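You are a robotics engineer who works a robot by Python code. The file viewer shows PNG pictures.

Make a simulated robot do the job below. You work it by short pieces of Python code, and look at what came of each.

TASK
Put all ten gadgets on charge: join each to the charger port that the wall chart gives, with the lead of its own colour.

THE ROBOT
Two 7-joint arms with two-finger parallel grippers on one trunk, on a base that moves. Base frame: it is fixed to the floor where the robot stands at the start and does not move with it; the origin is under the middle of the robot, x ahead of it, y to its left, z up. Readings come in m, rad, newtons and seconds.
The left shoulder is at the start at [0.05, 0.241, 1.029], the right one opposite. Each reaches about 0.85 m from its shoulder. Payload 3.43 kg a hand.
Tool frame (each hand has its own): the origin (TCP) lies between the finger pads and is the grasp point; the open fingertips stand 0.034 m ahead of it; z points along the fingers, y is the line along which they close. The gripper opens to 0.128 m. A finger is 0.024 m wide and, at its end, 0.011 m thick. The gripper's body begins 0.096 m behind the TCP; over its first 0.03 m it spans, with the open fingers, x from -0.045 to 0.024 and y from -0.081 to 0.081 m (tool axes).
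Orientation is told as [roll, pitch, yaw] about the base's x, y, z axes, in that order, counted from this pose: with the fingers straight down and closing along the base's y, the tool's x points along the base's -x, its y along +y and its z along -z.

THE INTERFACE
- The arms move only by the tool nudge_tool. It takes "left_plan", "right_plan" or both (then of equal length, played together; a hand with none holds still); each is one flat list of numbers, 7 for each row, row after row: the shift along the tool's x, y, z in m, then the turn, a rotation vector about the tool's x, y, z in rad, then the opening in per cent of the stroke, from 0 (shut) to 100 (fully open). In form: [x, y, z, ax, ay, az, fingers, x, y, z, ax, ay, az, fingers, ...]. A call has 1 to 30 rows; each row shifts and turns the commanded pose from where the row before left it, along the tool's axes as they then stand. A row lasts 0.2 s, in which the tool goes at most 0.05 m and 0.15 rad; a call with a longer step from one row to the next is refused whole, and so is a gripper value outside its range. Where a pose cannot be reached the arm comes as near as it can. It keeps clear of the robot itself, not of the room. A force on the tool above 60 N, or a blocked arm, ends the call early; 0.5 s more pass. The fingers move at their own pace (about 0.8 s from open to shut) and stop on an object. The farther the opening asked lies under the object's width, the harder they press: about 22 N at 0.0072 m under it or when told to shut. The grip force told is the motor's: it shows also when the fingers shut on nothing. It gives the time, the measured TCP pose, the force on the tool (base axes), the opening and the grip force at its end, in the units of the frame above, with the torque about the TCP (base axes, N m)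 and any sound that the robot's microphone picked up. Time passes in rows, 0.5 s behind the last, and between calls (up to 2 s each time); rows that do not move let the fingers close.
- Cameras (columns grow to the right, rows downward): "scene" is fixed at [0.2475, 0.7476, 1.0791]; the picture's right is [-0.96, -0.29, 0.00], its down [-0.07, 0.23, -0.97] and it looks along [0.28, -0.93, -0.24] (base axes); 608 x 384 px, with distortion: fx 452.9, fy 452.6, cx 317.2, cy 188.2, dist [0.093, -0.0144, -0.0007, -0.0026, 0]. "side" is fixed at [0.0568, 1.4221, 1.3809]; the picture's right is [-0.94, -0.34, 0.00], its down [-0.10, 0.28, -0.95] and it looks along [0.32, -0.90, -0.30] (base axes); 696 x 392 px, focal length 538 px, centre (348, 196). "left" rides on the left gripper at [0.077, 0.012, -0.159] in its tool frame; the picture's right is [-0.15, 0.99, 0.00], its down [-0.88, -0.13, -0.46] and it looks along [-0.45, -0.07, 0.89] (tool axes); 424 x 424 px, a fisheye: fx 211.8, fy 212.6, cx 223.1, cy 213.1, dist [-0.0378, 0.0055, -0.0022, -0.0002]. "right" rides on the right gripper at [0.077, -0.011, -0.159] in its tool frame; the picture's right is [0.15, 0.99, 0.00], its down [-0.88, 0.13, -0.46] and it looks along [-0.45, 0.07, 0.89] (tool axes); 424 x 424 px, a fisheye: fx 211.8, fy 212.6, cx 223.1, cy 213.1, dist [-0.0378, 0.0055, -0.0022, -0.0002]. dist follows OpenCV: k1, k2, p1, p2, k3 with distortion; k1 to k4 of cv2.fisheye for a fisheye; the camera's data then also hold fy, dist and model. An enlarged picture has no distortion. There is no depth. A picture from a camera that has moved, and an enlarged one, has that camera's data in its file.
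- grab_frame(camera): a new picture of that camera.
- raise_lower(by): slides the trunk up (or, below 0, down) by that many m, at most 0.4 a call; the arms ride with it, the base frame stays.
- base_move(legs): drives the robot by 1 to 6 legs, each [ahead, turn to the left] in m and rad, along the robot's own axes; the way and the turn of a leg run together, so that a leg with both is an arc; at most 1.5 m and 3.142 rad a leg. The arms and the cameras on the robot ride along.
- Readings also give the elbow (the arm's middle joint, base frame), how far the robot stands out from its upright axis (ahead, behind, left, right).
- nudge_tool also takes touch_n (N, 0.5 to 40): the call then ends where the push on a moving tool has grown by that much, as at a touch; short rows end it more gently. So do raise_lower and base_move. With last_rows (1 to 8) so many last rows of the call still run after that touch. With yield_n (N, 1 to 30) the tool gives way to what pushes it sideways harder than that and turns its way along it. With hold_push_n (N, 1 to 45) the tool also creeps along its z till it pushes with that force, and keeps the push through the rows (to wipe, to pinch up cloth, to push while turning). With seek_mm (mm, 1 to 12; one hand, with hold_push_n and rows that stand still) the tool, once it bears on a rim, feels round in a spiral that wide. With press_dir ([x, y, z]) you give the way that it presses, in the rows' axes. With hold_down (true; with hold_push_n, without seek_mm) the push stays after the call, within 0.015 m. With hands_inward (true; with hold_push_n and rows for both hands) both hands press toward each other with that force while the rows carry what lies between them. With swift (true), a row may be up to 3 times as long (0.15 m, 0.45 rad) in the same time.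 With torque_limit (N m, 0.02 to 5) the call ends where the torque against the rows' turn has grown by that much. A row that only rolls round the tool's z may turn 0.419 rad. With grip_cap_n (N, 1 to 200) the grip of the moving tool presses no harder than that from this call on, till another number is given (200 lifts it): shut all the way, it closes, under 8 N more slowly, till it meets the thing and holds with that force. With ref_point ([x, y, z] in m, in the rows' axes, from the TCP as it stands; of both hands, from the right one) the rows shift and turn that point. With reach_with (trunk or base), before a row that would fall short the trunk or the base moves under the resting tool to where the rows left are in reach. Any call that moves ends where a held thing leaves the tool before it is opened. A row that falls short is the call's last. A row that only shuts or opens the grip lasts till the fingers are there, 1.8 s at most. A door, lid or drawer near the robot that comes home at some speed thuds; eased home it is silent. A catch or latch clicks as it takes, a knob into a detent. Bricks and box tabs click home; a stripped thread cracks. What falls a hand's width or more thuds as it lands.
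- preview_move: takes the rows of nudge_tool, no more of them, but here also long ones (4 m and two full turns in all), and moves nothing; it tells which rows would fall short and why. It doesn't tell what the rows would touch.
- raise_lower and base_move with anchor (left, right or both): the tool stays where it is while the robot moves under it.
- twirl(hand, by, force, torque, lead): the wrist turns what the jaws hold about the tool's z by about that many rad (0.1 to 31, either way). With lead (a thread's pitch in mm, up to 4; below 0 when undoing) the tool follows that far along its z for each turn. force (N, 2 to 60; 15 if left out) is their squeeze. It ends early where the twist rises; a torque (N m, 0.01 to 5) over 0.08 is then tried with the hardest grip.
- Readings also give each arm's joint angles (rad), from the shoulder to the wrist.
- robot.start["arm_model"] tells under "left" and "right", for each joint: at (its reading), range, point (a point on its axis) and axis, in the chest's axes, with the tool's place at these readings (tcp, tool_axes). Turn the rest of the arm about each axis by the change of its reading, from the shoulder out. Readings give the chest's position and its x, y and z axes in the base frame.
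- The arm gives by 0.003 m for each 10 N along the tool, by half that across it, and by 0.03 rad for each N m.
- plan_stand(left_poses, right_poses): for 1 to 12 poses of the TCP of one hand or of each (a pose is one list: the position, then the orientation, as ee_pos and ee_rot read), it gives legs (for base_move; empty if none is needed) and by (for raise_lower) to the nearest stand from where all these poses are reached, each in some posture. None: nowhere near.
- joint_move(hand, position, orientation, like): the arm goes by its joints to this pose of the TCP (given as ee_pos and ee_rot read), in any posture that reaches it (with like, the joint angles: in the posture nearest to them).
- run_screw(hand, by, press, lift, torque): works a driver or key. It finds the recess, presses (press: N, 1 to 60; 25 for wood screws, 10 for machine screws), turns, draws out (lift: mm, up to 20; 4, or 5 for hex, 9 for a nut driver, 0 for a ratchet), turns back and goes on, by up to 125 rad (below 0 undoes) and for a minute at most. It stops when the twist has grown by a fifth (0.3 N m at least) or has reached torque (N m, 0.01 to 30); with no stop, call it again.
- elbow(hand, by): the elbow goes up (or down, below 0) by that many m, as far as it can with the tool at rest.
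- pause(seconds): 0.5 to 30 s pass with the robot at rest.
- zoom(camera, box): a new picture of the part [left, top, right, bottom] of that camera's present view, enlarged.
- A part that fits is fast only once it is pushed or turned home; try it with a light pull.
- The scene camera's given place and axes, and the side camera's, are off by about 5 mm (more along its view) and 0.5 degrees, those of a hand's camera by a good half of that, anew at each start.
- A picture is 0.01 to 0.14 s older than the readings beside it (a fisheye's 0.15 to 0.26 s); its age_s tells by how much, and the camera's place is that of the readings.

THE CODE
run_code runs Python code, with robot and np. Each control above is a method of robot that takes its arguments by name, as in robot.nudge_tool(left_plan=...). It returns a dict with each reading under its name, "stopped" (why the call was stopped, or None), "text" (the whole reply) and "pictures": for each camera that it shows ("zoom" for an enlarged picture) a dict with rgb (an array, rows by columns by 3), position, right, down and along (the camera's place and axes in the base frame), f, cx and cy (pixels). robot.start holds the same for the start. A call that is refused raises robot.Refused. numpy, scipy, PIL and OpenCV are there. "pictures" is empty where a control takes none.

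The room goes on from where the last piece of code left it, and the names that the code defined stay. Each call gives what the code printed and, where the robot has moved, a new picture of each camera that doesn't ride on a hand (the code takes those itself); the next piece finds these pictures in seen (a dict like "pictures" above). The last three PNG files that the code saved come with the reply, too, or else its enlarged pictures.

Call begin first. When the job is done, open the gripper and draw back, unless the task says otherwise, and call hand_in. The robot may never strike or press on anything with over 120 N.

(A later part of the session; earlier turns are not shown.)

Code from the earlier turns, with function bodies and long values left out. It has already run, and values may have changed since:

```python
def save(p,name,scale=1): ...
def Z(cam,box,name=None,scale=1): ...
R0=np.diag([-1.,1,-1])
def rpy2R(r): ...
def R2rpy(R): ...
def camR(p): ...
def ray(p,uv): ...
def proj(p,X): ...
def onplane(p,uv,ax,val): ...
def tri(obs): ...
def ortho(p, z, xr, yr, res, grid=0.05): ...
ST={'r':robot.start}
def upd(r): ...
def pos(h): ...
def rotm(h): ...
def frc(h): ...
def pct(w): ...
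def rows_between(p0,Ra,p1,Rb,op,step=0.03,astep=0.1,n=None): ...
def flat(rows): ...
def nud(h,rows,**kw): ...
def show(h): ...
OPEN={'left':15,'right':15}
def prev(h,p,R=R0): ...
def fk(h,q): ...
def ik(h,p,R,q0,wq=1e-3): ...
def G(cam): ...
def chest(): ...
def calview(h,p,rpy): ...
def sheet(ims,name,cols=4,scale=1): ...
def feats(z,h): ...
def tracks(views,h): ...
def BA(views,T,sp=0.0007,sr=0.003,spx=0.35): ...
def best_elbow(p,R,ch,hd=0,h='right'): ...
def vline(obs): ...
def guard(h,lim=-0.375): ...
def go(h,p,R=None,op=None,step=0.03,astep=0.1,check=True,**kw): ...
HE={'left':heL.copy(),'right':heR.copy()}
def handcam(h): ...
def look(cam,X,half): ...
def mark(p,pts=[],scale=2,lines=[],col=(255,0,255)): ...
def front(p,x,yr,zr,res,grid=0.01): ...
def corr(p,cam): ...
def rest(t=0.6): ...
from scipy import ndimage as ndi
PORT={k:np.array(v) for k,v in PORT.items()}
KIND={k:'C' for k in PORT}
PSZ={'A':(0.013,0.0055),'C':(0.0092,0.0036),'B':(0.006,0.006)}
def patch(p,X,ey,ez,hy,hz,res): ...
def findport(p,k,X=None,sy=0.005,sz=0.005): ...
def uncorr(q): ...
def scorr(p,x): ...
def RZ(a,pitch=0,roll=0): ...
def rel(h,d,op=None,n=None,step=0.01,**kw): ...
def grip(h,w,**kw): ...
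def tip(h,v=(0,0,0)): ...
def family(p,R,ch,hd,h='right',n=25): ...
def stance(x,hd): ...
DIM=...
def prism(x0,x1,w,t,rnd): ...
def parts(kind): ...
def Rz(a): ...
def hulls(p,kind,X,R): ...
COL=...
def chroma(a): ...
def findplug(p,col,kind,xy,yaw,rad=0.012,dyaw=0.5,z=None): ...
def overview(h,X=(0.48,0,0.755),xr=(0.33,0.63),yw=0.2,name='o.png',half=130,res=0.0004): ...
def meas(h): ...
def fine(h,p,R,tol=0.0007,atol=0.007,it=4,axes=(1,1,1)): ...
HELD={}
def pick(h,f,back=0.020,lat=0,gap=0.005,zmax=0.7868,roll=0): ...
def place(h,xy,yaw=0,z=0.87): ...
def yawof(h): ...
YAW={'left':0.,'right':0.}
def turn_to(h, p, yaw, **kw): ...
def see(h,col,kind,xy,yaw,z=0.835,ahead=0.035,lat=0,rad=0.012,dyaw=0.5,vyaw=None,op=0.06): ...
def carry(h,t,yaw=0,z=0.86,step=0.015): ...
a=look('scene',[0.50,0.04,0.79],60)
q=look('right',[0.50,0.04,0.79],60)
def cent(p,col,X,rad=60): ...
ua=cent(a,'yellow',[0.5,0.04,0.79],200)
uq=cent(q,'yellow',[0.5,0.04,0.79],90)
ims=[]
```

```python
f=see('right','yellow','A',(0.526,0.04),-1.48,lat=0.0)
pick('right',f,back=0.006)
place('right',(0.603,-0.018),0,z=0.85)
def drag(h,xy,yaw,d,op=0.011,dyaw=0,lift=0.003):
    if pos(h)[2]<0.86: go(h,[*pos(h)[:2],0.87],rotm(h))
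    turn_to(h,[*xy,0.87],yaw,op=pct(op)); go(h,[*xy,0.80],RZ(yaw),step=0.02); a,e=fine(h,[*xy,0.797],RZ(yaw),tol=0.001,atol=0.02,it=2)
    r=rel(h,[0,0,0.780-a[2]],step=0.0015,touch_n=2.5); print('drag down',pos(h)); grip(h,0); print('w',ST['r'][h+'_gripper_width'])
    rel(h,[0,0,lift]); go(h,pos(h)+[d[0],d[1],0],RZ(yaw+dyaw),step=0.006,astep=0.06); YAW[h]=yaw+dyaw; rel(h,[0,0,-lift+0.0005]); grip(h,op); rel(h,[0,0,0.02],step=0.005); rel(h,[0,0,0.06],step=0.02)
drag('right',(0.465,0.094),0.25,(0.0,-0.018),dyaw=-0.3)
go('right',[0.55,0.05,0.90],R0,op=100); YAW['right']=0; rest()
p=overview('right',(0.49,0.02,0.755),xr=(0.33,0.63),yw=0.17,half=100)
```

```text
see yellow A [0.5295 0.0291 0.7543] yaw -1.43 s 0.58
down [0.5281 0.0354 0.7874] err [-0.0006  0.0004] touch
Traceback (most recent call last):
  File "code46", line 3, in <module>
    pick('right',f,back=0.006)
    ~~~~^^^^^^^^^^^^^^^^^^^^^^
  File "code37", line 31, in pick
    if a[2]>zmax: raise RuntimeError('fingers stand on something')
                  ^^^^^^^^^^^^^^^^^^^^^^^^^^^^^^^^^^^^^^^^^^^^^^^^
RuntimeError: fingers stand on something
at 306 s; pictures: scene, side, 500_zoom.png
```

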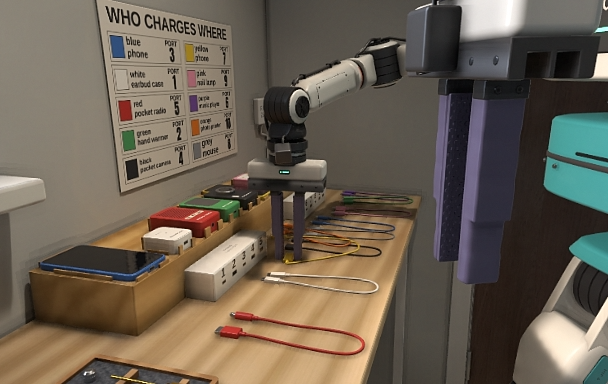

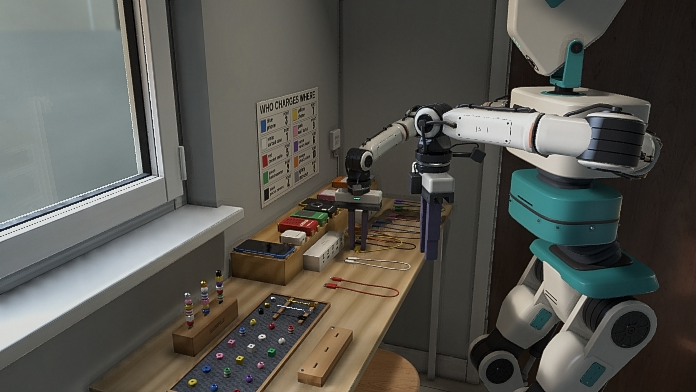

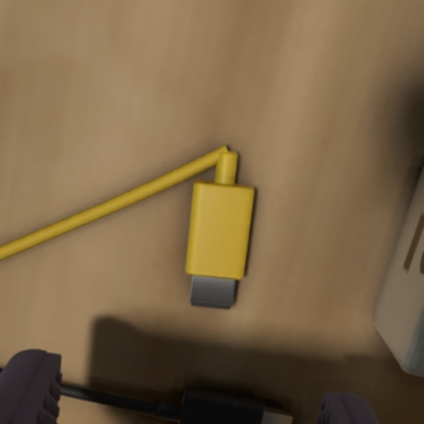

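```python
def grab(h,f):
    w=DIM[f['kind']]['w']; grip(h,0); a,b=meas(h); wd=ST['r'][h+'_gripper_width']
    o=b.T@(f['X']-a); o[1]=0; o[2]=0.034-DIM[f['kind']]['t']/2+(a[2]-0.7843 if a[2]>0.7858 else 0)
    HELD[h]=dict(o=o,kind=f['kind'],col=f['col']); print('grip w',wd,'o',o)
    if abs(wd-(w-0.001))>0.0025: raise RuntimeError('odd width')
    rel(h,[0,0,0.012],step=0.004)
def drag(h,xy,yaw,d,op=0.011,dyaw=0,lift=0.003):
    if pos(h)[2]<0.86: go(h,[*pos(h)[:2],0.87],rotm(h))
    turn_to(h,[*xy,0.87],yaw,op=pct(op)); go(h,[*xy,0.80],RZ(yaw),step=0.02); a,e=fine(h,[*xy,0.797],RZ(yaw),tol=0.001,atol=0.02,it=2)
    r=rel(h,[0,0,0.780-a[2]],step=0.0015,touch_n=2.5); print('drag down',pos(h)); grip(h,0); print('w',ST['r'][h+'_gripper_width'])
    rel(h,[0,0,lift]); go(h,pos(h)+[d[0],d[1],0],RZ(yaw+dyaw),step=0.006,astep=0.06); YAW[h]=yaw+dyaw; rel(h,[0,0,-lift+0.0005]); grip(h,op); rel(h,[0,0,0.02],step=0.005); rel(h,[0,0,0.06],step=0.02)
grab('right',f)
place('right',(0.601,-0.018),0,z=0.85)
drag('right',(0.465,0.094),0.25,(0.0,-0.018),dyaw=-0.3)
go('right',[0.55,0.05,0.90],R0,op=100); YAW['right']=0; rest()
p=overview('right',(0.49,0.02,0.755),xr=(0.33,0.63),yw=0.17,half=100)
```

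```text
grip w 0.0152 o [-0.0064  0.      0.0332]
placed [ 0.5961 -0.0189  0.788 ] touch
drag down [0.4653 0.0917 0.785 ]
w 0.0027
at 335 s; pictures: scene, side, o.png
```

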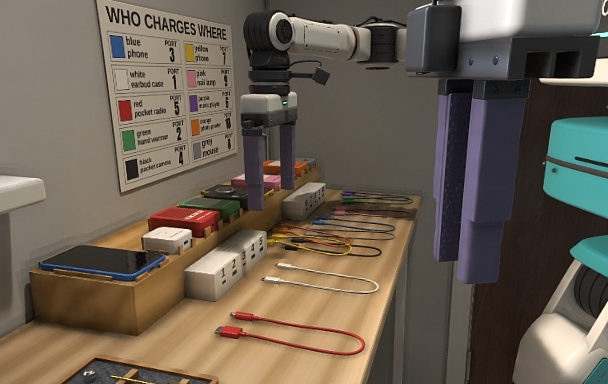

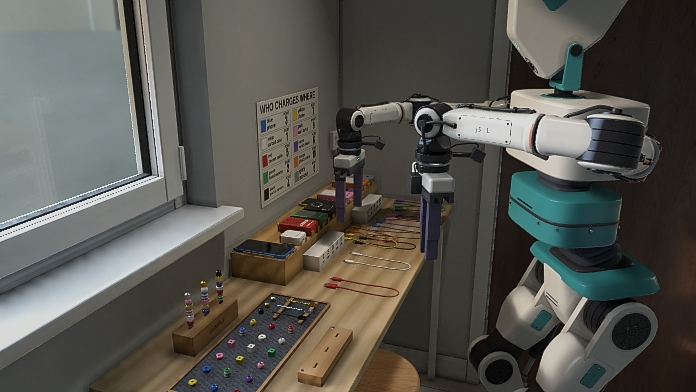

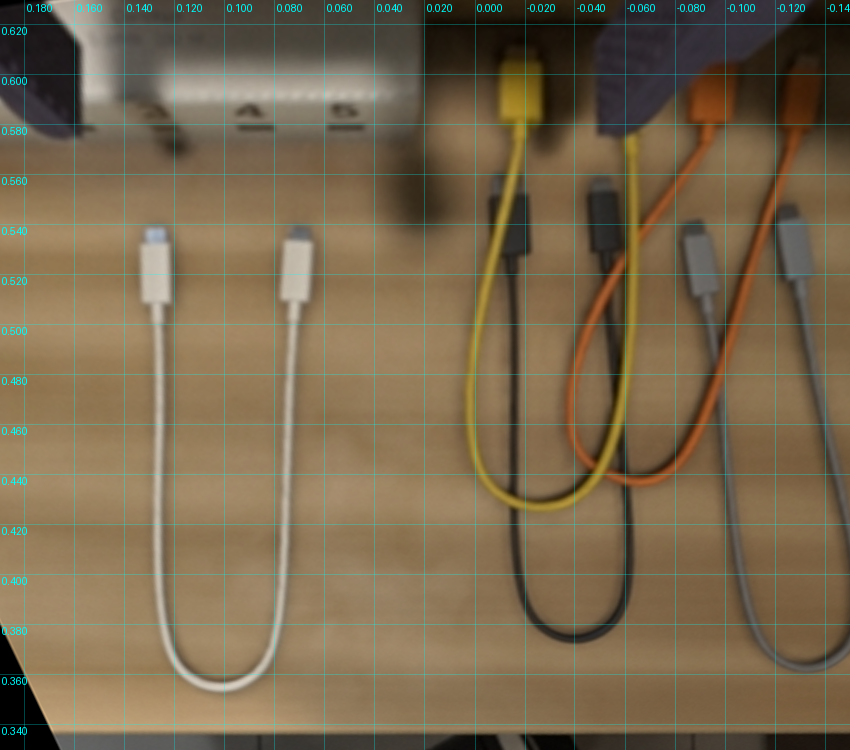

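```python
def portpoly(k,X=None):
    X=PORT[k] if X is None else X; w,h=PSZ[KIND[k]]
    if KIND[k]=='B': return [X+[0,w/2*np.cos(a),w/2*np.sin(a)] for a in np.linspace(0,2*np.pi,17)]
    return [X+[0,a*w/2,b*h/2] for a,b in ((1,1),(1,-1),(-1,-1),(-1,1),(1,1))]
def plugpose(h,a,b): return a+b@HELD[h]['o'], b@R0.T
def crop(im,uv,w,hh):
    u,v=int(uv[0]),int(uv[1]); return im.crop((u-w//2,v-hh//2,u+w//2,v+hh//2))
def check(h,k,draw=True):
    q=look(h,PORT[k]-[0.008,0,0],36); X,R=plugpose(h,q['tcp'],q['R']); s=look('scene',PORT[k]-[0.008,0,0],51); out=[]
    for p,sc in ((s,2.0 if PORT[k][1]>0 else 3.0),(q,2.5)):
        L=[portpoly(k)]+[hulls(p,HELD[h]['kind'],X,R)[i] for i in (0,2)] if draw else []
        out.append(crop(mark(p,[],sc,L,(0,255,255)),proj(p,PORT[k]-[0.006,0,0])*sc,400,340))
    print('shoulder-port mm',np.round((X-PORT[k])*1e3,1))
    return out,q,s
def tcp_for(h,k,gap,R=R0,off=(0,0)):
    return PORT[k]+[-DIM[HELD[h]['kind']]['nl']-gap,off[0],off[1]]-R@HELD[h]['o']
def approach(h,k,gap=0.008,R=R0,z=None):
    t=tcp_for(h,k,gap,R); z=(0.845 if PORT[k][2]<0.8 else 0.875) if z is None else z
    carry(h,t-[0.004,0,0],0,z=z); go(h,t,R,step=0.01); return fine(h,t,R,tol=0.0005,atol=0.005)
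f=see('right','white','C',(0.521,0.128),0); pick('right',f)
approach('right',1)
o,q,s=check('right',1); o2,_,_=check('right',1,False); sheet(o+[f['im']]+o2,'f.png',3)
```

```text
see white C [0.5326 0.1278 0.7535] yaw 0.03 s 0.89
down [0.5115 0.1282 0.7846] err [-0.0011  0.001 ] touch
grip w 0.0109 o [-0.0199  0.      0.0308]
shoulder-port mm [-13.1  -0.8  -0.5]
shoulder-port mm [-13.1  -0.8  -0.5]
at 353 s; pictures: scene, side, f.png
```

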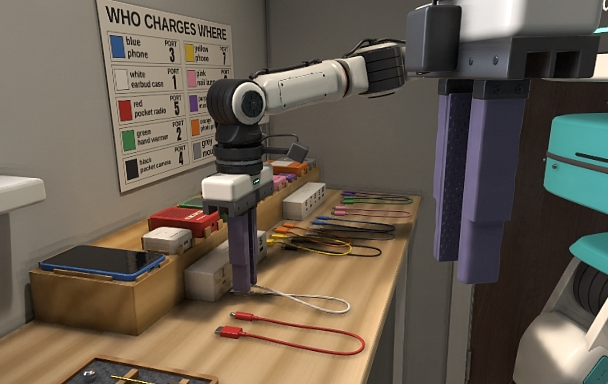

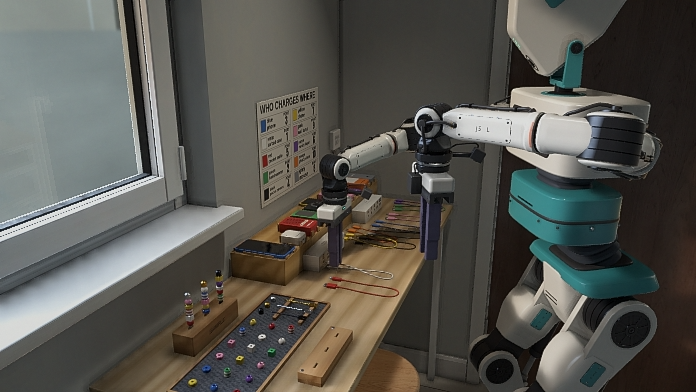

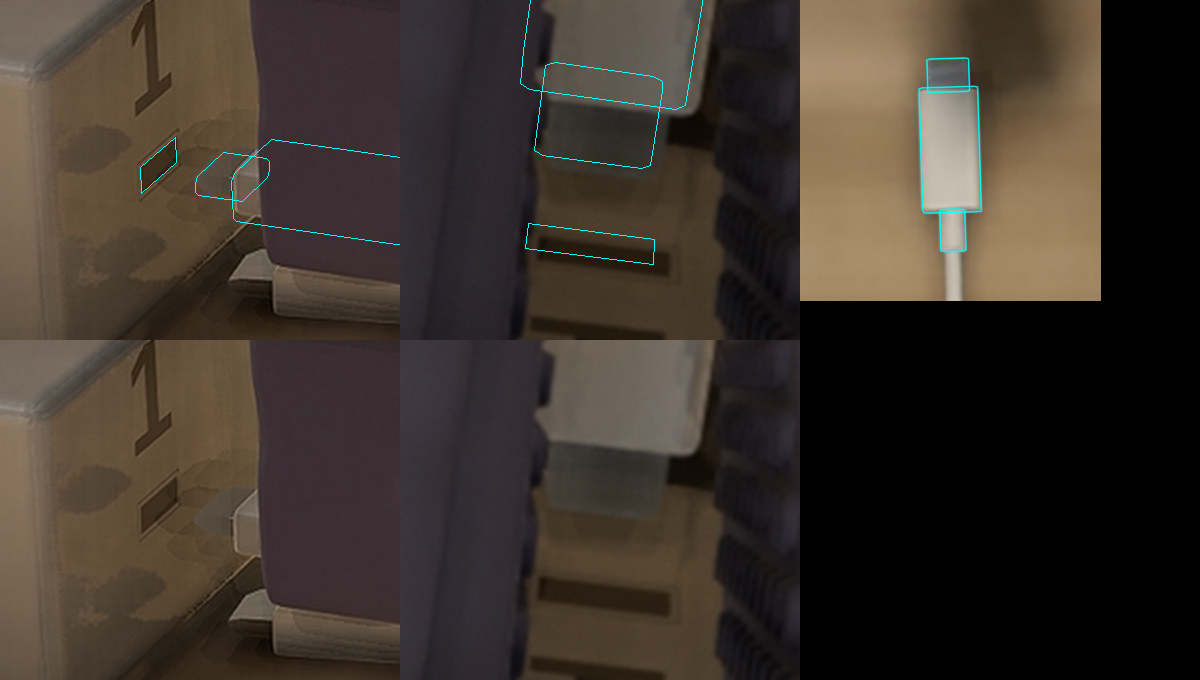

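```python
def state(h,k,tag=''):
    a,b=meas(h); X,R=plugpose(h,a,b); r=ST['r']
    snd=[l for l in r['text'].split('\n') if 'sound' in l.lower() or 'click' in l.lower() or 'heard' in l.lower()]
    print(tag,'sh-port',np.round((X-PORT[k])*1e3,1),'F',frc(h),'w',r[h+'_gripper_width'],'stop' if r['stopped'] else '',snd)
    return X-PORT[k]
fine('right',tcp_for('right',1,0.003),R0,tol=0.0005,atol=0.005); state('right',1)
r=rel('right',[0.012,0,0],step=0.0008,touch_n=5); state('right',1); print(r['text'][-500:])
o,q,s=check('right',1); o2,_,_=check('right',1,False); sheet(o+o2,'f.png',4)
```

```text
sh-port [-9.4  0.3  0.2] F [-0.4 -0.2  0. ] w 0.0109  []
 sh-port [-7.4  1.1  0.1] F [-0.6 -0.1  0.5] w 0.0109 stop []
0793]
right joints allow a turn about the tool's z of: [1.92, -4.014]
trunk travel left (down, up): [-0.311, 0.09]
robot x, y, heading: [-0.044, 0.0021, 0.488]
stands out: [0.66, 0.28, 0.535, 0.331]
chest position: [-0.0418, -0.0, 1.1394]
chest axes: [[0.8818, 0.4717, 0.0001], [-0.4717, 0.8818, 0.0], [-0.0001, 0.0, 1.0]]
stops so far: 1
stopped in row 9 (right hand): the force on the tool changed by as much as was asked; the commanded pose now lies on the row's line, as far along as the tool got
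shoulder-port mm [-7.4  1.1  0.1]
shoulder-port mm [-7.4  1.1  0.1]
at 358 s; pictures: scene, side, f.png
```

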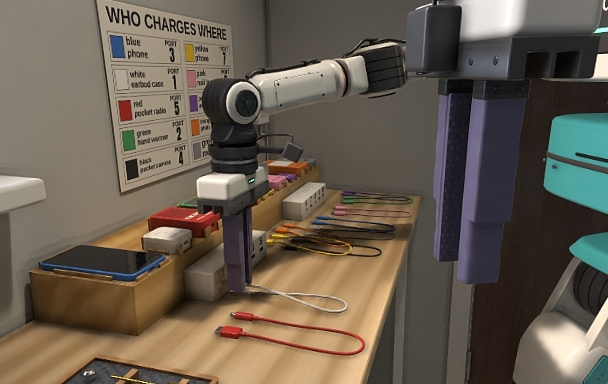

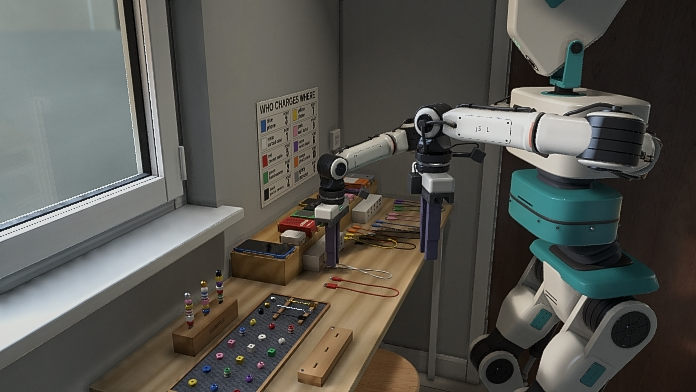

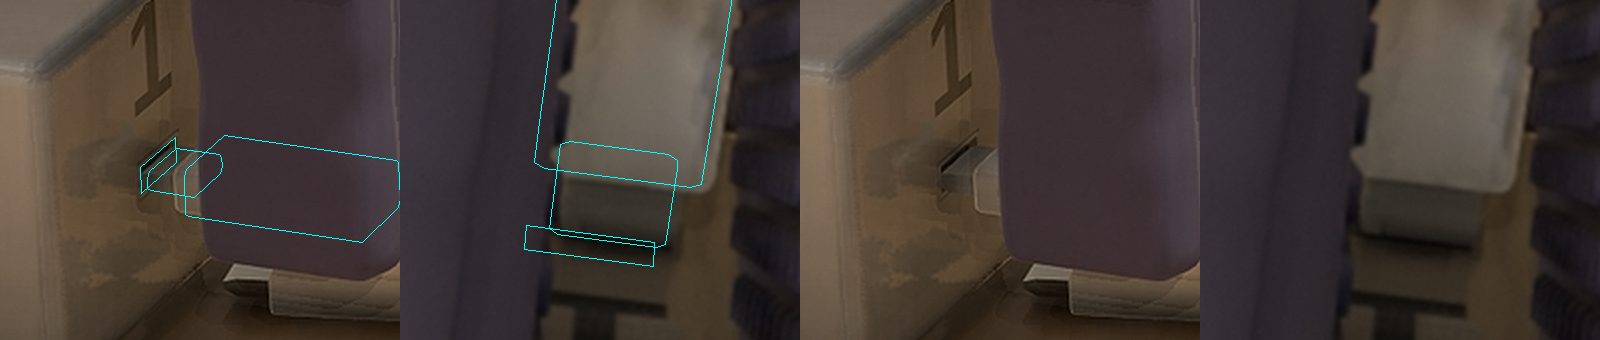

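```python
rel('right',[0,-0.0009,0]); state('right',1)
for k in range(7):
    r=rel('right',[0.0015,0,0],n=2); e=state('right',1,k)
    if frc('right')[0]<-14: break
print(r['text'][-300:])
o,q,s=check('right',1); o2,_,_=check('right',1,False); sheet(o+o2,'f.png',4)
```

```text
sh-port [-6.7  1.4  0.4] F [-1.2  1.1 -0.7] w 0.0109  []
0 sh-port [-6.9  1.3  0.9] F [-4.1  2.6  0.2] w 0.0109  []
1 sh-port [-6.4 -0.1  0.4] F [-4.7  2.3  0.9] w 0.0109  []
2 sh-port [-6.4  0.3  0.6] F [-5.4  1.   0.5] w 0.0109  []
3 sh-port [-4.9  0.2 -0.2] F [-7.5  1.7  0.7] w 0.0109  []
4 sh-port [-4.4 -0.4 -0.5] F [-7.9  1.3  1.2] w 0.0109  []
5 sh-port [-5.2 -0.6  0.5] F [-10.2   0.5   0.5] w 0.0109  []
6 sh-port [-5.  -0.7  0.5] F [-11.2   0.2   1.4] w 0.0109  []
tool's z of: [1.92, -4.014]
trunk travel left (down, up): [-0.311, 0.09]
robot x, y, heading: [-0.0441, 0.002, 0.488]
stands out: [0.664, 0.28, 0.535, 0.325]
chest position: [-0.044, 0.0001, 1.138]
chest axes: [[0.8818, 0.4717, 0.0009], [-0.4717, 0.8818, -0.0005], [-0.001, 0.0, 1.0]]
stops so far: 1
shoulder-port mm [-5.  -0.7  0.5]
shoulder-port mm [-5.  -0.7  0.5]
at 362 s; pictures: scene, side, f.png
```

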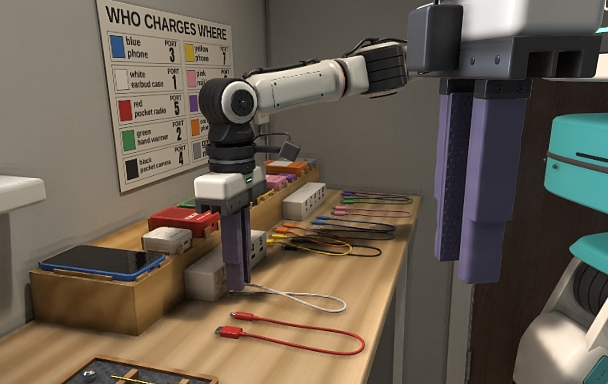

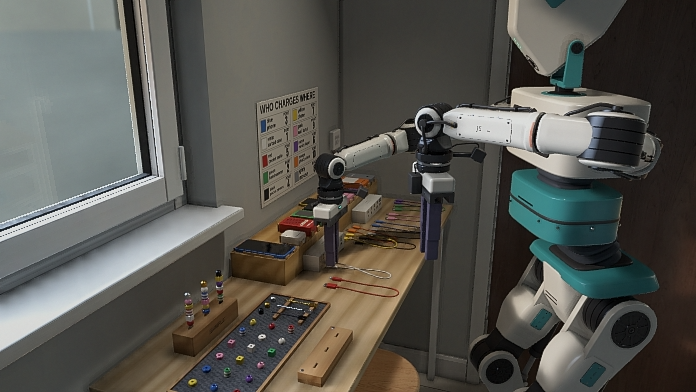

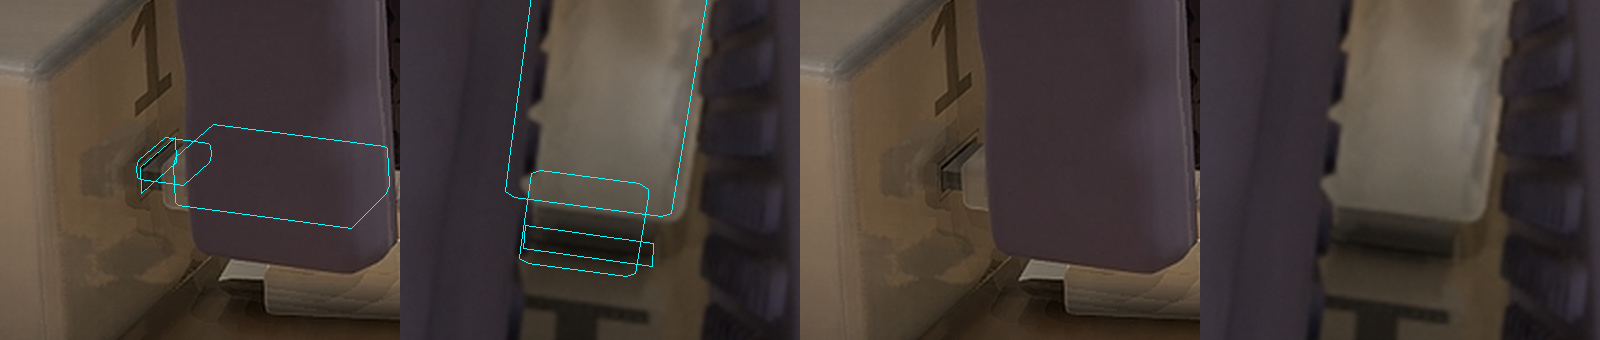

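```python
def state(h,k,tag=''):
    a,b=meas(h); X,R=plugpose(h,a,b); r=ST['r']
    snd=[l for l in r['text'].split('\n') if 'sound' in l.lower() or 'click' in l.lower() or 'heard' in l.lower()]
    print(tag,'sh-port',np.round((X-PORT[k])*1e3,1),'rpy',np.round(R2rpy(b)*1e3),'F',frc(h),'T',r[h+'_wrist_torque'],'w',r[h+'_gripper_width'],'stop' if r['stopped'] else '',snd)
    return X-PORT[k]
state('right',1)
for k in range(7):
    r=rel('right',[0.0015,0,0],n=2); e=state('right',1,k)
    if frc('right')[0]<-19: break
o,q,s=check('right',1); o2,_,_=check('right',1,False); sheet(o+o2,'f.png',4)
```

```text
sh-port [-5.  -0.7  0.5] rpy [ 2. 13.  5.] F [-11.2   0.2   1.4] T [0.02, 0.29, 0.0] w 0.0109  []
0 sh-port [-0.6  0.2  0.1] rpy [-0. 12.  4.] F [-11.    0.2   1.1] T [0.01, 0.26, -0.02] w 0.0109  ['heard: snap']
1 sh-port [-0.5  0.2  0. ] rpy [ 0. 12.  4.] F [-10.    0.8  -0.3] T [0.0, 0.29, -0.01] w 0.0109  []
2 sh-port [-0.3  0.4  0.2] rpy [-1. 16.  5.] F [-13.3   0.    0.7] T [-0.01, 0.35, 0.06] w 0.0109  []
3 sh-port [-0.2 -0.3  0.5] rpy [-0. 22.  5.] F [-17.8  -0.2   0.8] T [-0.02, 0.47, -0.05] w 0.0109  []
4 sh-port [-0.   0.   0.7] rpy [-1. 24.  6.] F [-17.3  -1.6   1.1] T [-0.04, 0.54, -0.01] w 0.0109  []
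5 sh-port [-0.2  0.1 -0.6] rpy [-0. 27.  7.] F [-18.8  -1.3   1. ] T [-0.05, 0.59, -0.04] w 0.0112  []
6 sh-port [ 2.9  0.6 -1. ] rpy [-1. 27.  5.] F [-18.2  -2.8   1.6] T [-0.05, 0.55, -0.08] w 0.0111  []
shoulder-port mm [ 2.9  0.6 -1. ]
shoulder-port mm [ 2.9  0.6 -1. ]
at 366 s; pictures: scene, side, f.png
```

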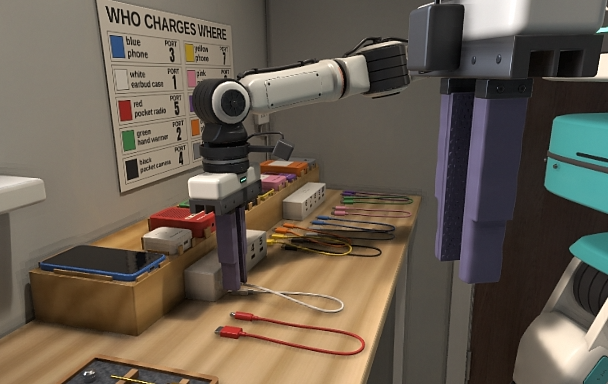

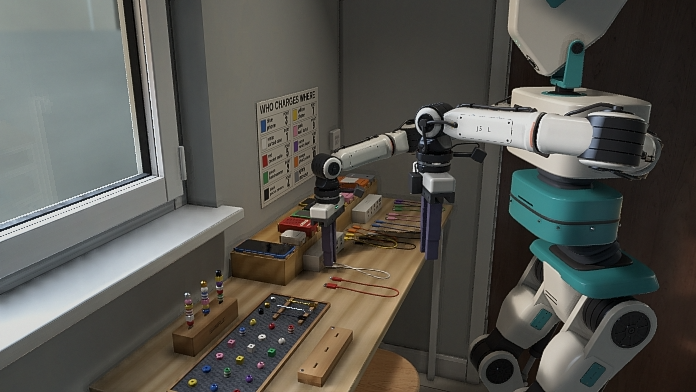

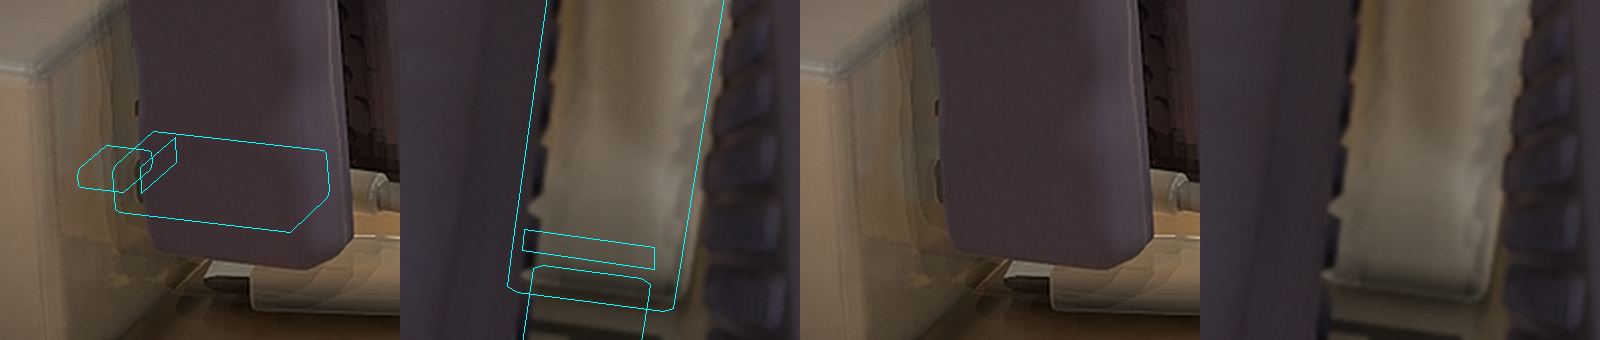

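```python
def mforce(h):
    r=nud(h,[[0,0,0,0,0,0,OPEN[h]]]*3); return np.array(r[h+'_mean force'])
def relax(h,target=(0,0,0),tol=1.0,n=8):
    for k in range(n):
        F=mforce(h)-target
        if np.abs(F).max()<tol: break
        d=np.clip(F*[0.00045,0.0003,0.0003],-0.005,0.005); d[np.abs(F)<tol*0.7]=0; rel(h,d,step=0.002)
    return F+target
print(relax('right')); state('right',1)
print(relax('right',(3,0,0))); state('right',1,'pull')
print(relax('right')); state('right',1)
grip('right',0.0155); rel('right',[-0.001,0,0.012],step=0.003); rel('right',[-0.004,0,0.06],step=0.02)
go('right',[0.53,0.12,0.89],R0,op=100); rest()
a=look('scene',PORT[1]-[0.02,0,0],51)
p=look('right',(0.50,0.16,0.755),70); b=ortho(p,0.755,(0.36,0.60),(0.07,0.30),0.0004,0.02)
sheet([a,b],'f.png',2)
```

```text
[-0.86  0.66  0.  ]
 sh-port [ 1.6  0.5 -0.3] rpy [ 1. -3.  2.] F [-1.5  1.1 -0.1] T [-0.01, 0.01, 0.01] w 0.0112  []
[3.34 0.63 0.33]
pull sh-port [ 1.2  0.5 -0.5] rpy [ 3. -8.  2.] F [3.1 0.3 0.7] T [0.01, -0.09, 0.01] w 0.0112  []
[0.49 0.46 0.66]
 sh-port [ 1.8 -0.2 -0.1] rpy [ 2. -3.  1.] F [0.2 0.3 0.6] T [-0.02, 0.01, 0.01] w 0.0112  []
at 386 s; pictures: scene, side, f.png
```

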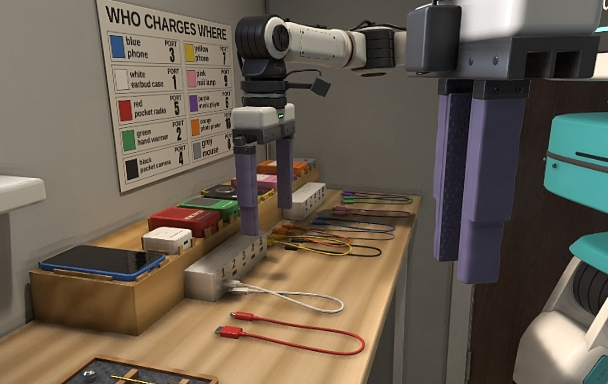

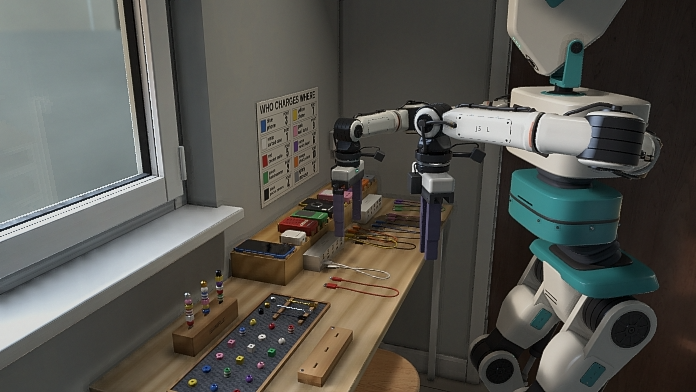

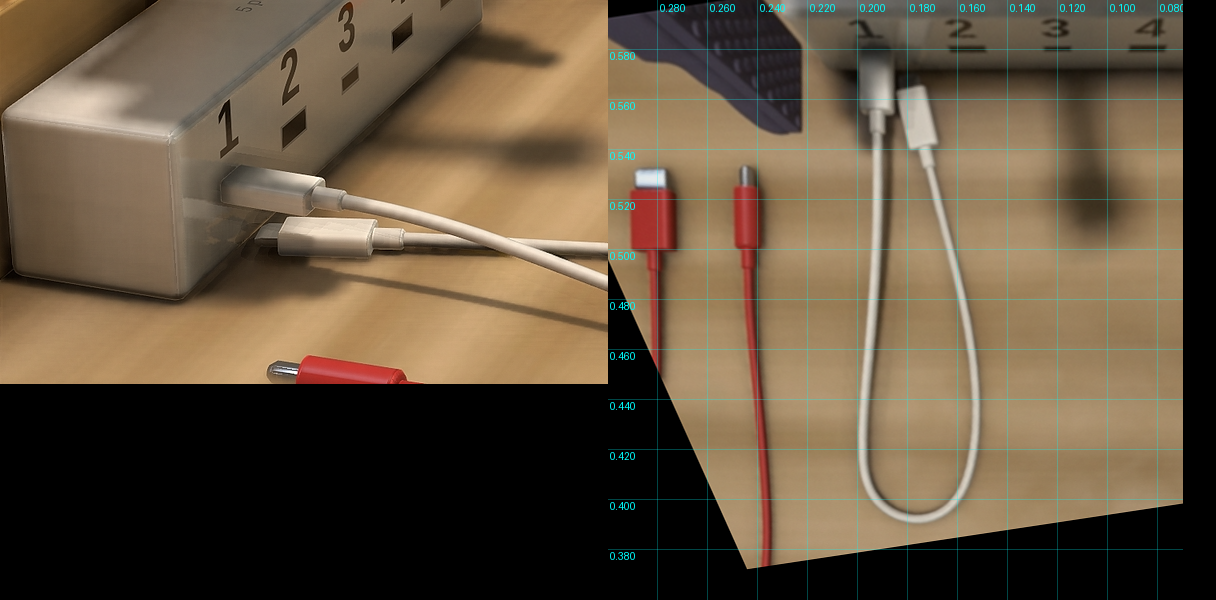

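```python
drag('right',(0.485,0.158),0.25,(-0.012,-0.035),dyaw=-0.3)
go('right',[0.53,0.12,0.89],R0,op=100); YAW['right']=0; rest()
p=look('right',(0.50,0.15,0.755),70); b=ortho(p,0.755,(0.36,0.60),(0.05,0.28),0.0004,0.02); b.save('o.png')
```

```text
drag down [0.4856 0.1584 0.7841]
w 0.0027
at 403 s; pictures: scene, side, o.png
```

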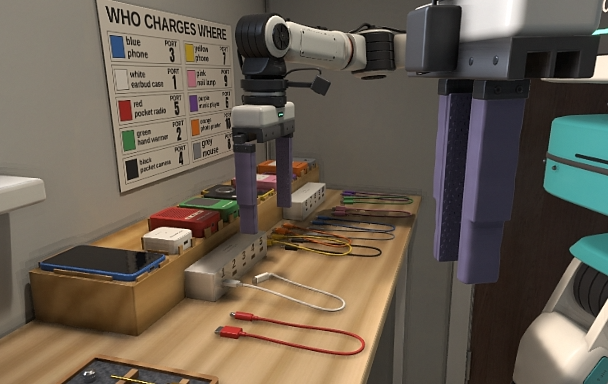

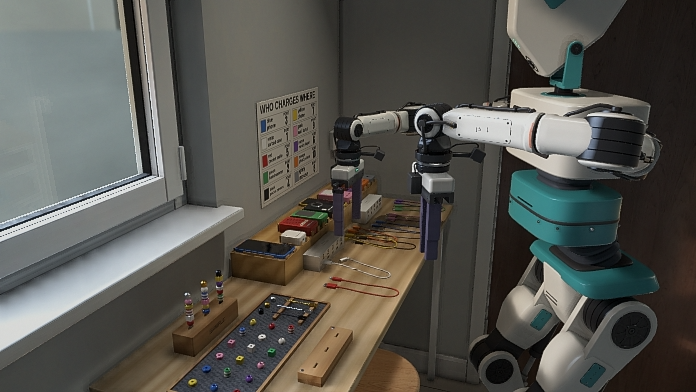

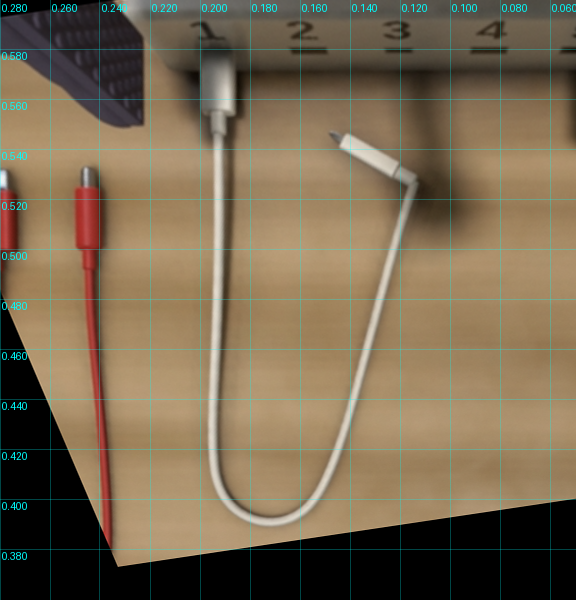

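```python
def topple(h,c,yaw,side=1,hgt=0.0075,dist=0.014):
    if pos(h)[2]<0.86: go(h,[*pos(h)[:2],0.87],rotm(h))
    turn_to(h,[*c,0.87],yaw,op=pct(0.020)); go(h,[*c,0.805],RZ(yaw),step=0.02); fine(h,[*c,0.7843+hgt],RZ(yaw),tol=0.0008,atol=0.02,it=3)
    rel(h,Rz(yaw)@[0,side*dist,0],step=0.002); rel(h,[0,0,0.03],step=0.01)
topple('right',(0.5375,0.133),1.05,1,dist=0.016)
f=see('right','white','C',(0.533,0.137),1.0,ahead=0.0)
sheet([f['im'],look('scene',f['X'],51)],'f.png',2)
```

```text
see white C [0.5369 0.1492 0.7535] yaw 1.31 s 0.88
at 415 s; pictures: scene, side, f.png
```

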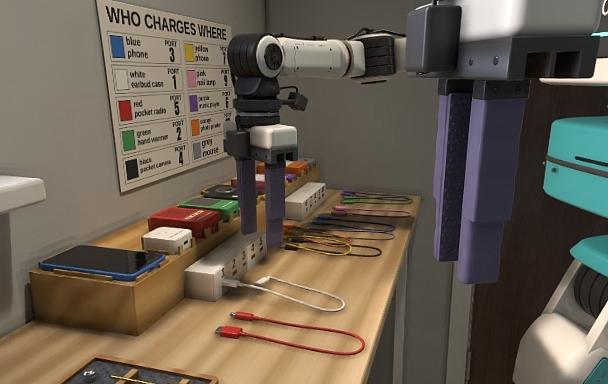

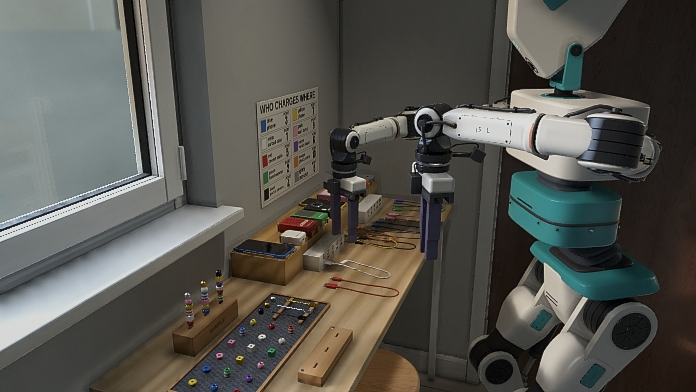

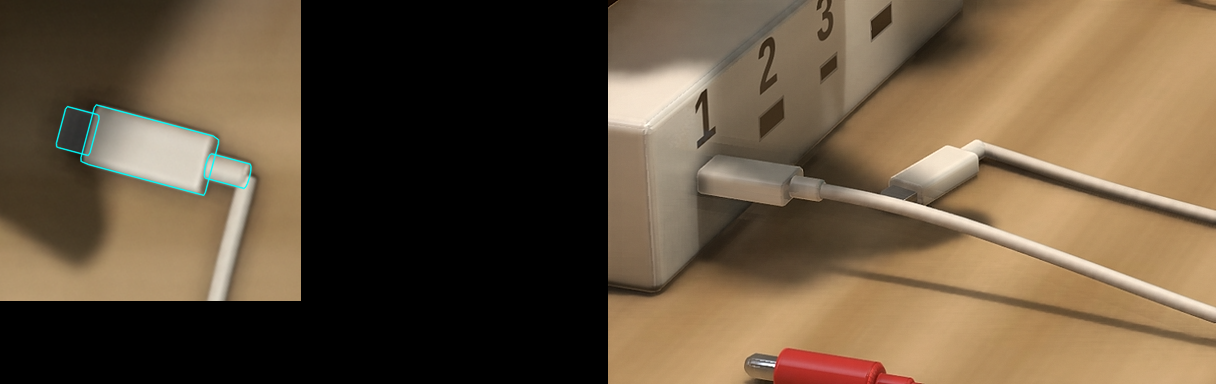

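```python
turn_to('right',[0.50,0.0,0.92],0.0)
stance(chest()[0][0],0.85); YAW['right']=0.35
f=see('right','white','C',(0.534,0.137),1.3,ahead=0.0)
pick('right',f,back=0.0172)
approach('right','white')
o,q,s=check('right','white'); o2,_,_=check('right','white',False); sheet(o+[f['im']]+o2,'f.png',3); show('right')
```

```text
stance [-0.0418, -0.0001, 0.843] [-0.0424, 0.001, 1.1342]
see white C [0.5382 0.1498 0.7535] yaw 1.30 s 0.86
down [0.5333 0.133  0.7839] err [-0.0004 -0.0002] touch
grip w 0.0107 o [-0.019   0.      0.0308]
shoulder-port mm [-14.4   0.3  -0.3]
shoulder-port mm [-14.4   0.3  -0.3]
right p [0.5943 0.1975 0.8621] rpy [-0.005  0.003  0.003] F [-0.7  0.6  0. ] w 0.0107 g 21.6 elb [0.4789, -0.0769, 1.0991] stop None
at 438 s; pictures: scene, side, f.png
```

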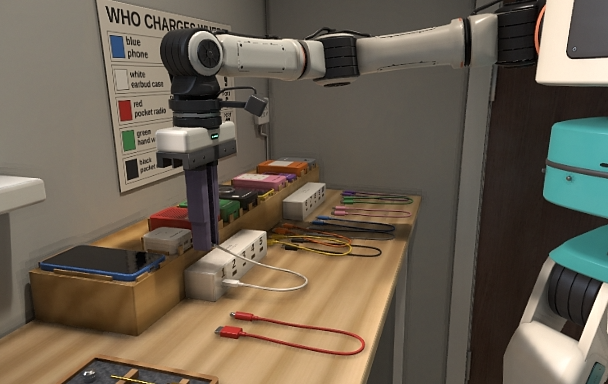

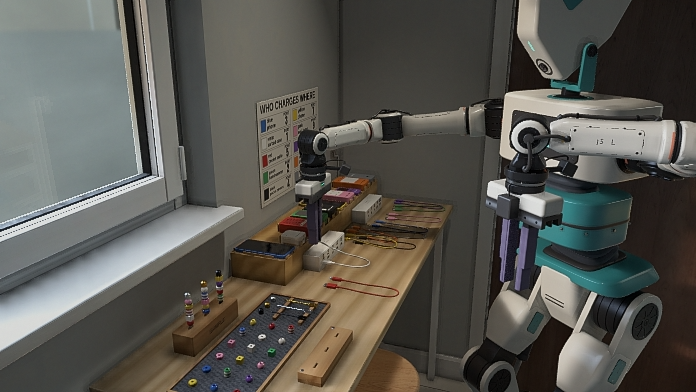

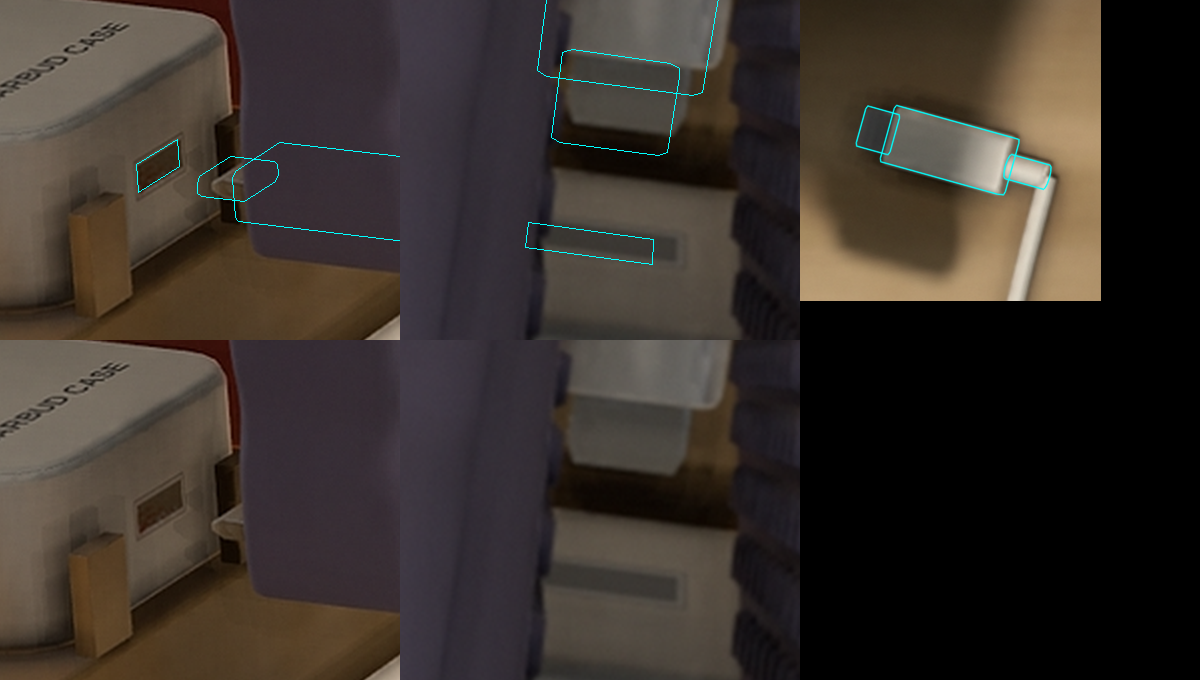

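```python
HE['right'][3]-=0.0007
def heard(r): return [l for l in r['text'].split('\n') if l.startswith('heard')]
def push(h,k,off=(0,0),R=R0,fmax=17,verbose=False):
    nl=DIM[HELD[h]['kind']]['nl']
    fine(h,tcp_for(h,k,0.0035,R,off),R,tol=0.0005,atol=0.005); log=[]; snap=False
    for i in range(16):
        r=rel(h,[0.006 if i==0 else 0.0018,0,0],step=0.0012); a,b=meas(h); e=plugpose(h,a,b)[0]-PORT[k]; F=frc(h); s=heard(r)
        log.append('(%.1f,%.1f,%.1f|%.0f,%.0f,%.0f%s)'%(*(e*1e3),*F,' '+s[0][7:] if s else ''))
        if any('snap' in x or 'click' in x for x in s): snap=True; break
        if F[0]<-fmax or r['stopped']: break
        if F[0]<-11 and e[0]<-nl-0.0003: break
    print('push',k,'SNAP' if snap else 'no snap',' '.join(log))
    if snap and F[0]>-10: rel(h,[0.002,0,0],step=0.001)
    return snap
def release(h,k,pull=2.5):
    F=relax(h); a0=meas(h)[0]
    F1=relax(h,(pull,0,0),n=4); a1=meas(h)[0]; F=relax(h,n=4)
    print('pull test F %.1f moved %.1f mm'%(F1[0],(a1-a0)[0]*1e3),heard(ST['r']))
    grip(h,DIM[HELD[h]['kind']]['w']+0.0042); rel(h,[-0.001,0,0.012],step=0.003); rel(h,[-0.004,0,0.05],step=0.017)
HELD['right']['o'][0]=-0.0173
ok=push('right','white',off=(0.0005,0))
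o,q,s=check('right','white',False); sheet(o,'f.png',3)
```

```text
push white SNAP (-5.6,0.6,-2.1|0,0,1) (-5.0,1.4,-0.8|-3,1,-0) (-4.5,-0.9,-0.9|-5,0,1) (-4.1,-0.0,-1.4|-8,-1,1) (-3.0,0.3,-0.8|-10,-0,2) (-3.2,0.3,-1.6|-12,-1,3) (0.5,0.8,-0.9|-10,-1,3 snap)
shoulder-port mm [ 0.5  0.8 -0.9]
at 446 s; pictures: scene, side, f.png
```

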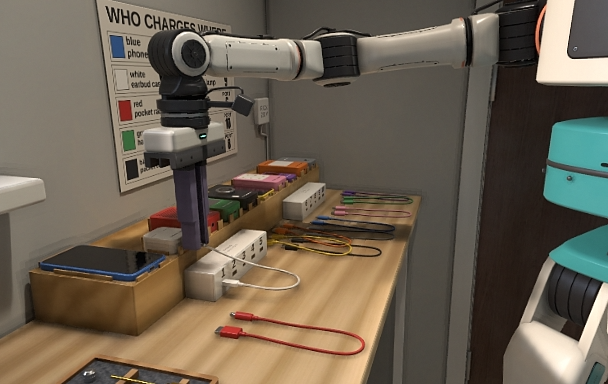

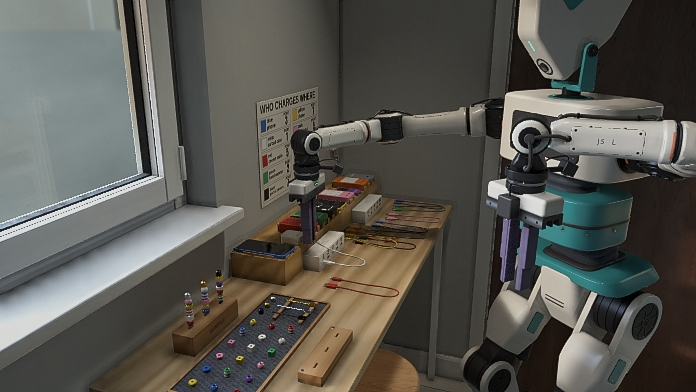

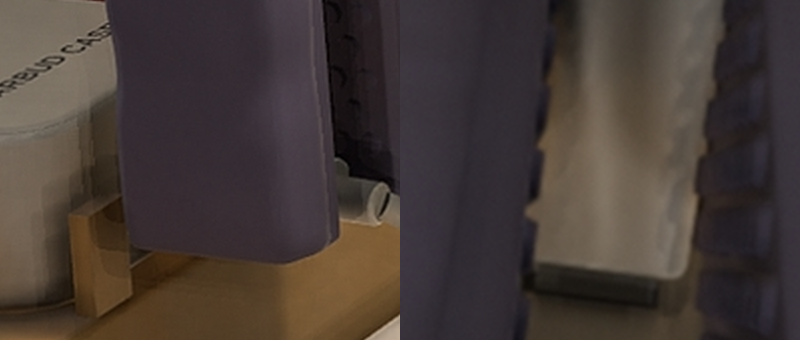

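```python
release('right','white')
go('right',[0.55,0.15,0.93],R0,op=60); rest()
a=look('scene',PORT['white']-[0.01,0,0],51); b=look('right',PORT['white']-[0.01,0,0],36)
sheet([a,b],'f.png',2,1.3)
```

```text
pull test F 2.8 moved -0.7 mm []
at 460 s; pictures: scene, side, f.png
```

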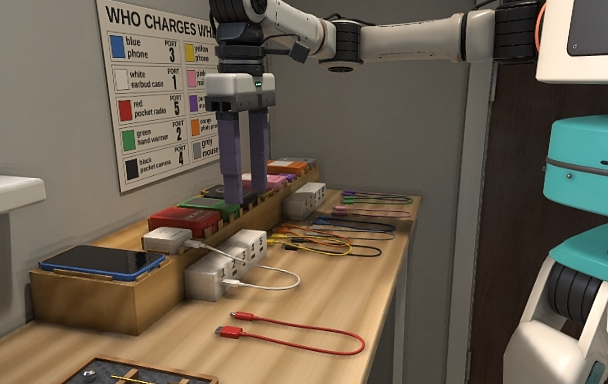

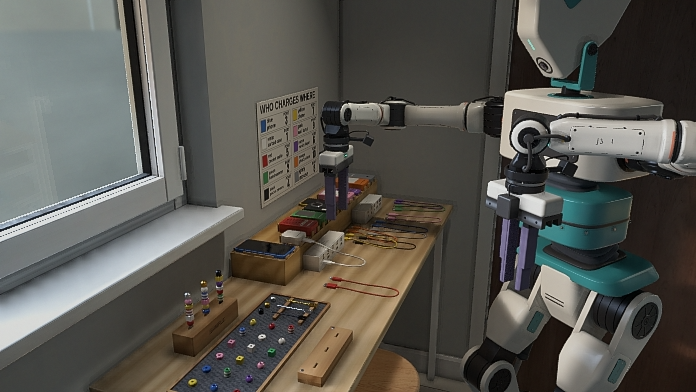

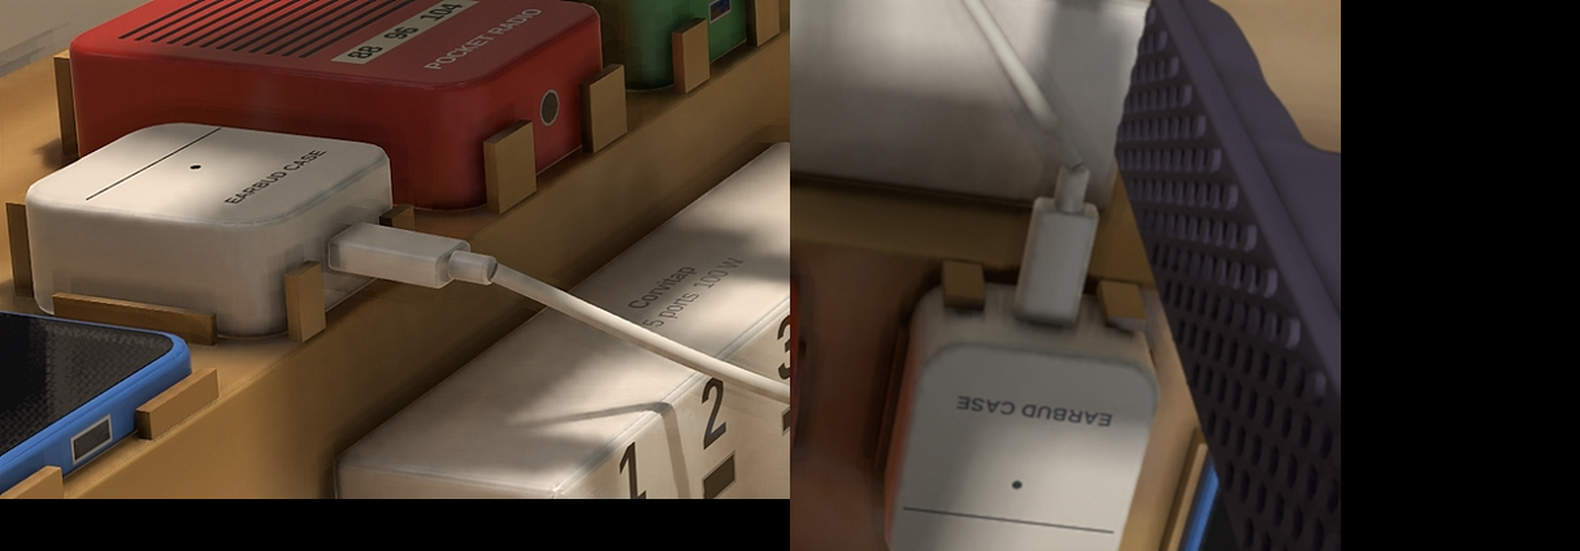

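```python
def reseat(h,k,kind,fmax=13,R=R0,dy=0):
    HELD[h]=dict(o=np.array([-0.023,0,0.034-0.0042]),kind=kind,col='white')
    t=PORT[k]+[0,dy,0]-R@HELD[h]['o']
    go(h,[t[0],t[1],max(pos(h)[2],t[2]+0.04)],R,op=pct(DIM[kind]['w']+0.005)); go(h,t+[0,0,0.014],R,step=0.01); fine(h,t+[0,0,0.012],R); rel(h,[0,0,-0.012],step=0.003)
    grip(h,0); relax(h); log=[]
    for i in range(12):
        r=rel(h,[0.002,0,0],step=0.001); a,b=meas(h); e=plugpose(h,a,b)[0]-PORT[k]; F=frc(h); s=heard(r)
        log.append('(%.1f|%.0f%s)'%(e[0]*1e3,F[0],' '+s[0][7:] if s else ''))
        if F[0]<-fmax: break
    print(' '.join(log)); release(h,k)
a0=a
reseat('right','white','C',dy=0.0005)
go('right',[0.55,0.15,0.93],R0,op=60); rest()
a=look('scene',PORT['white']-[0.01,0,0],51); c=look('scene',PORT[1]-[0.01,0,0],51)
sheet([crop(mark(p,[],3),proj(p,PORT[k]-[0.012,0,0])*3,440,300) for p,k in ((a0,'white'),(a,'white'),(c,1))],'f.png',3)
```

```text
(1.0|-1) (0.2|-4) (0.4|-7) (0.9|-11) (0.6|-16)
pull test F 2.6 moved -0.6 mm []
at 485 s; pictures: scene, side, f.png
```

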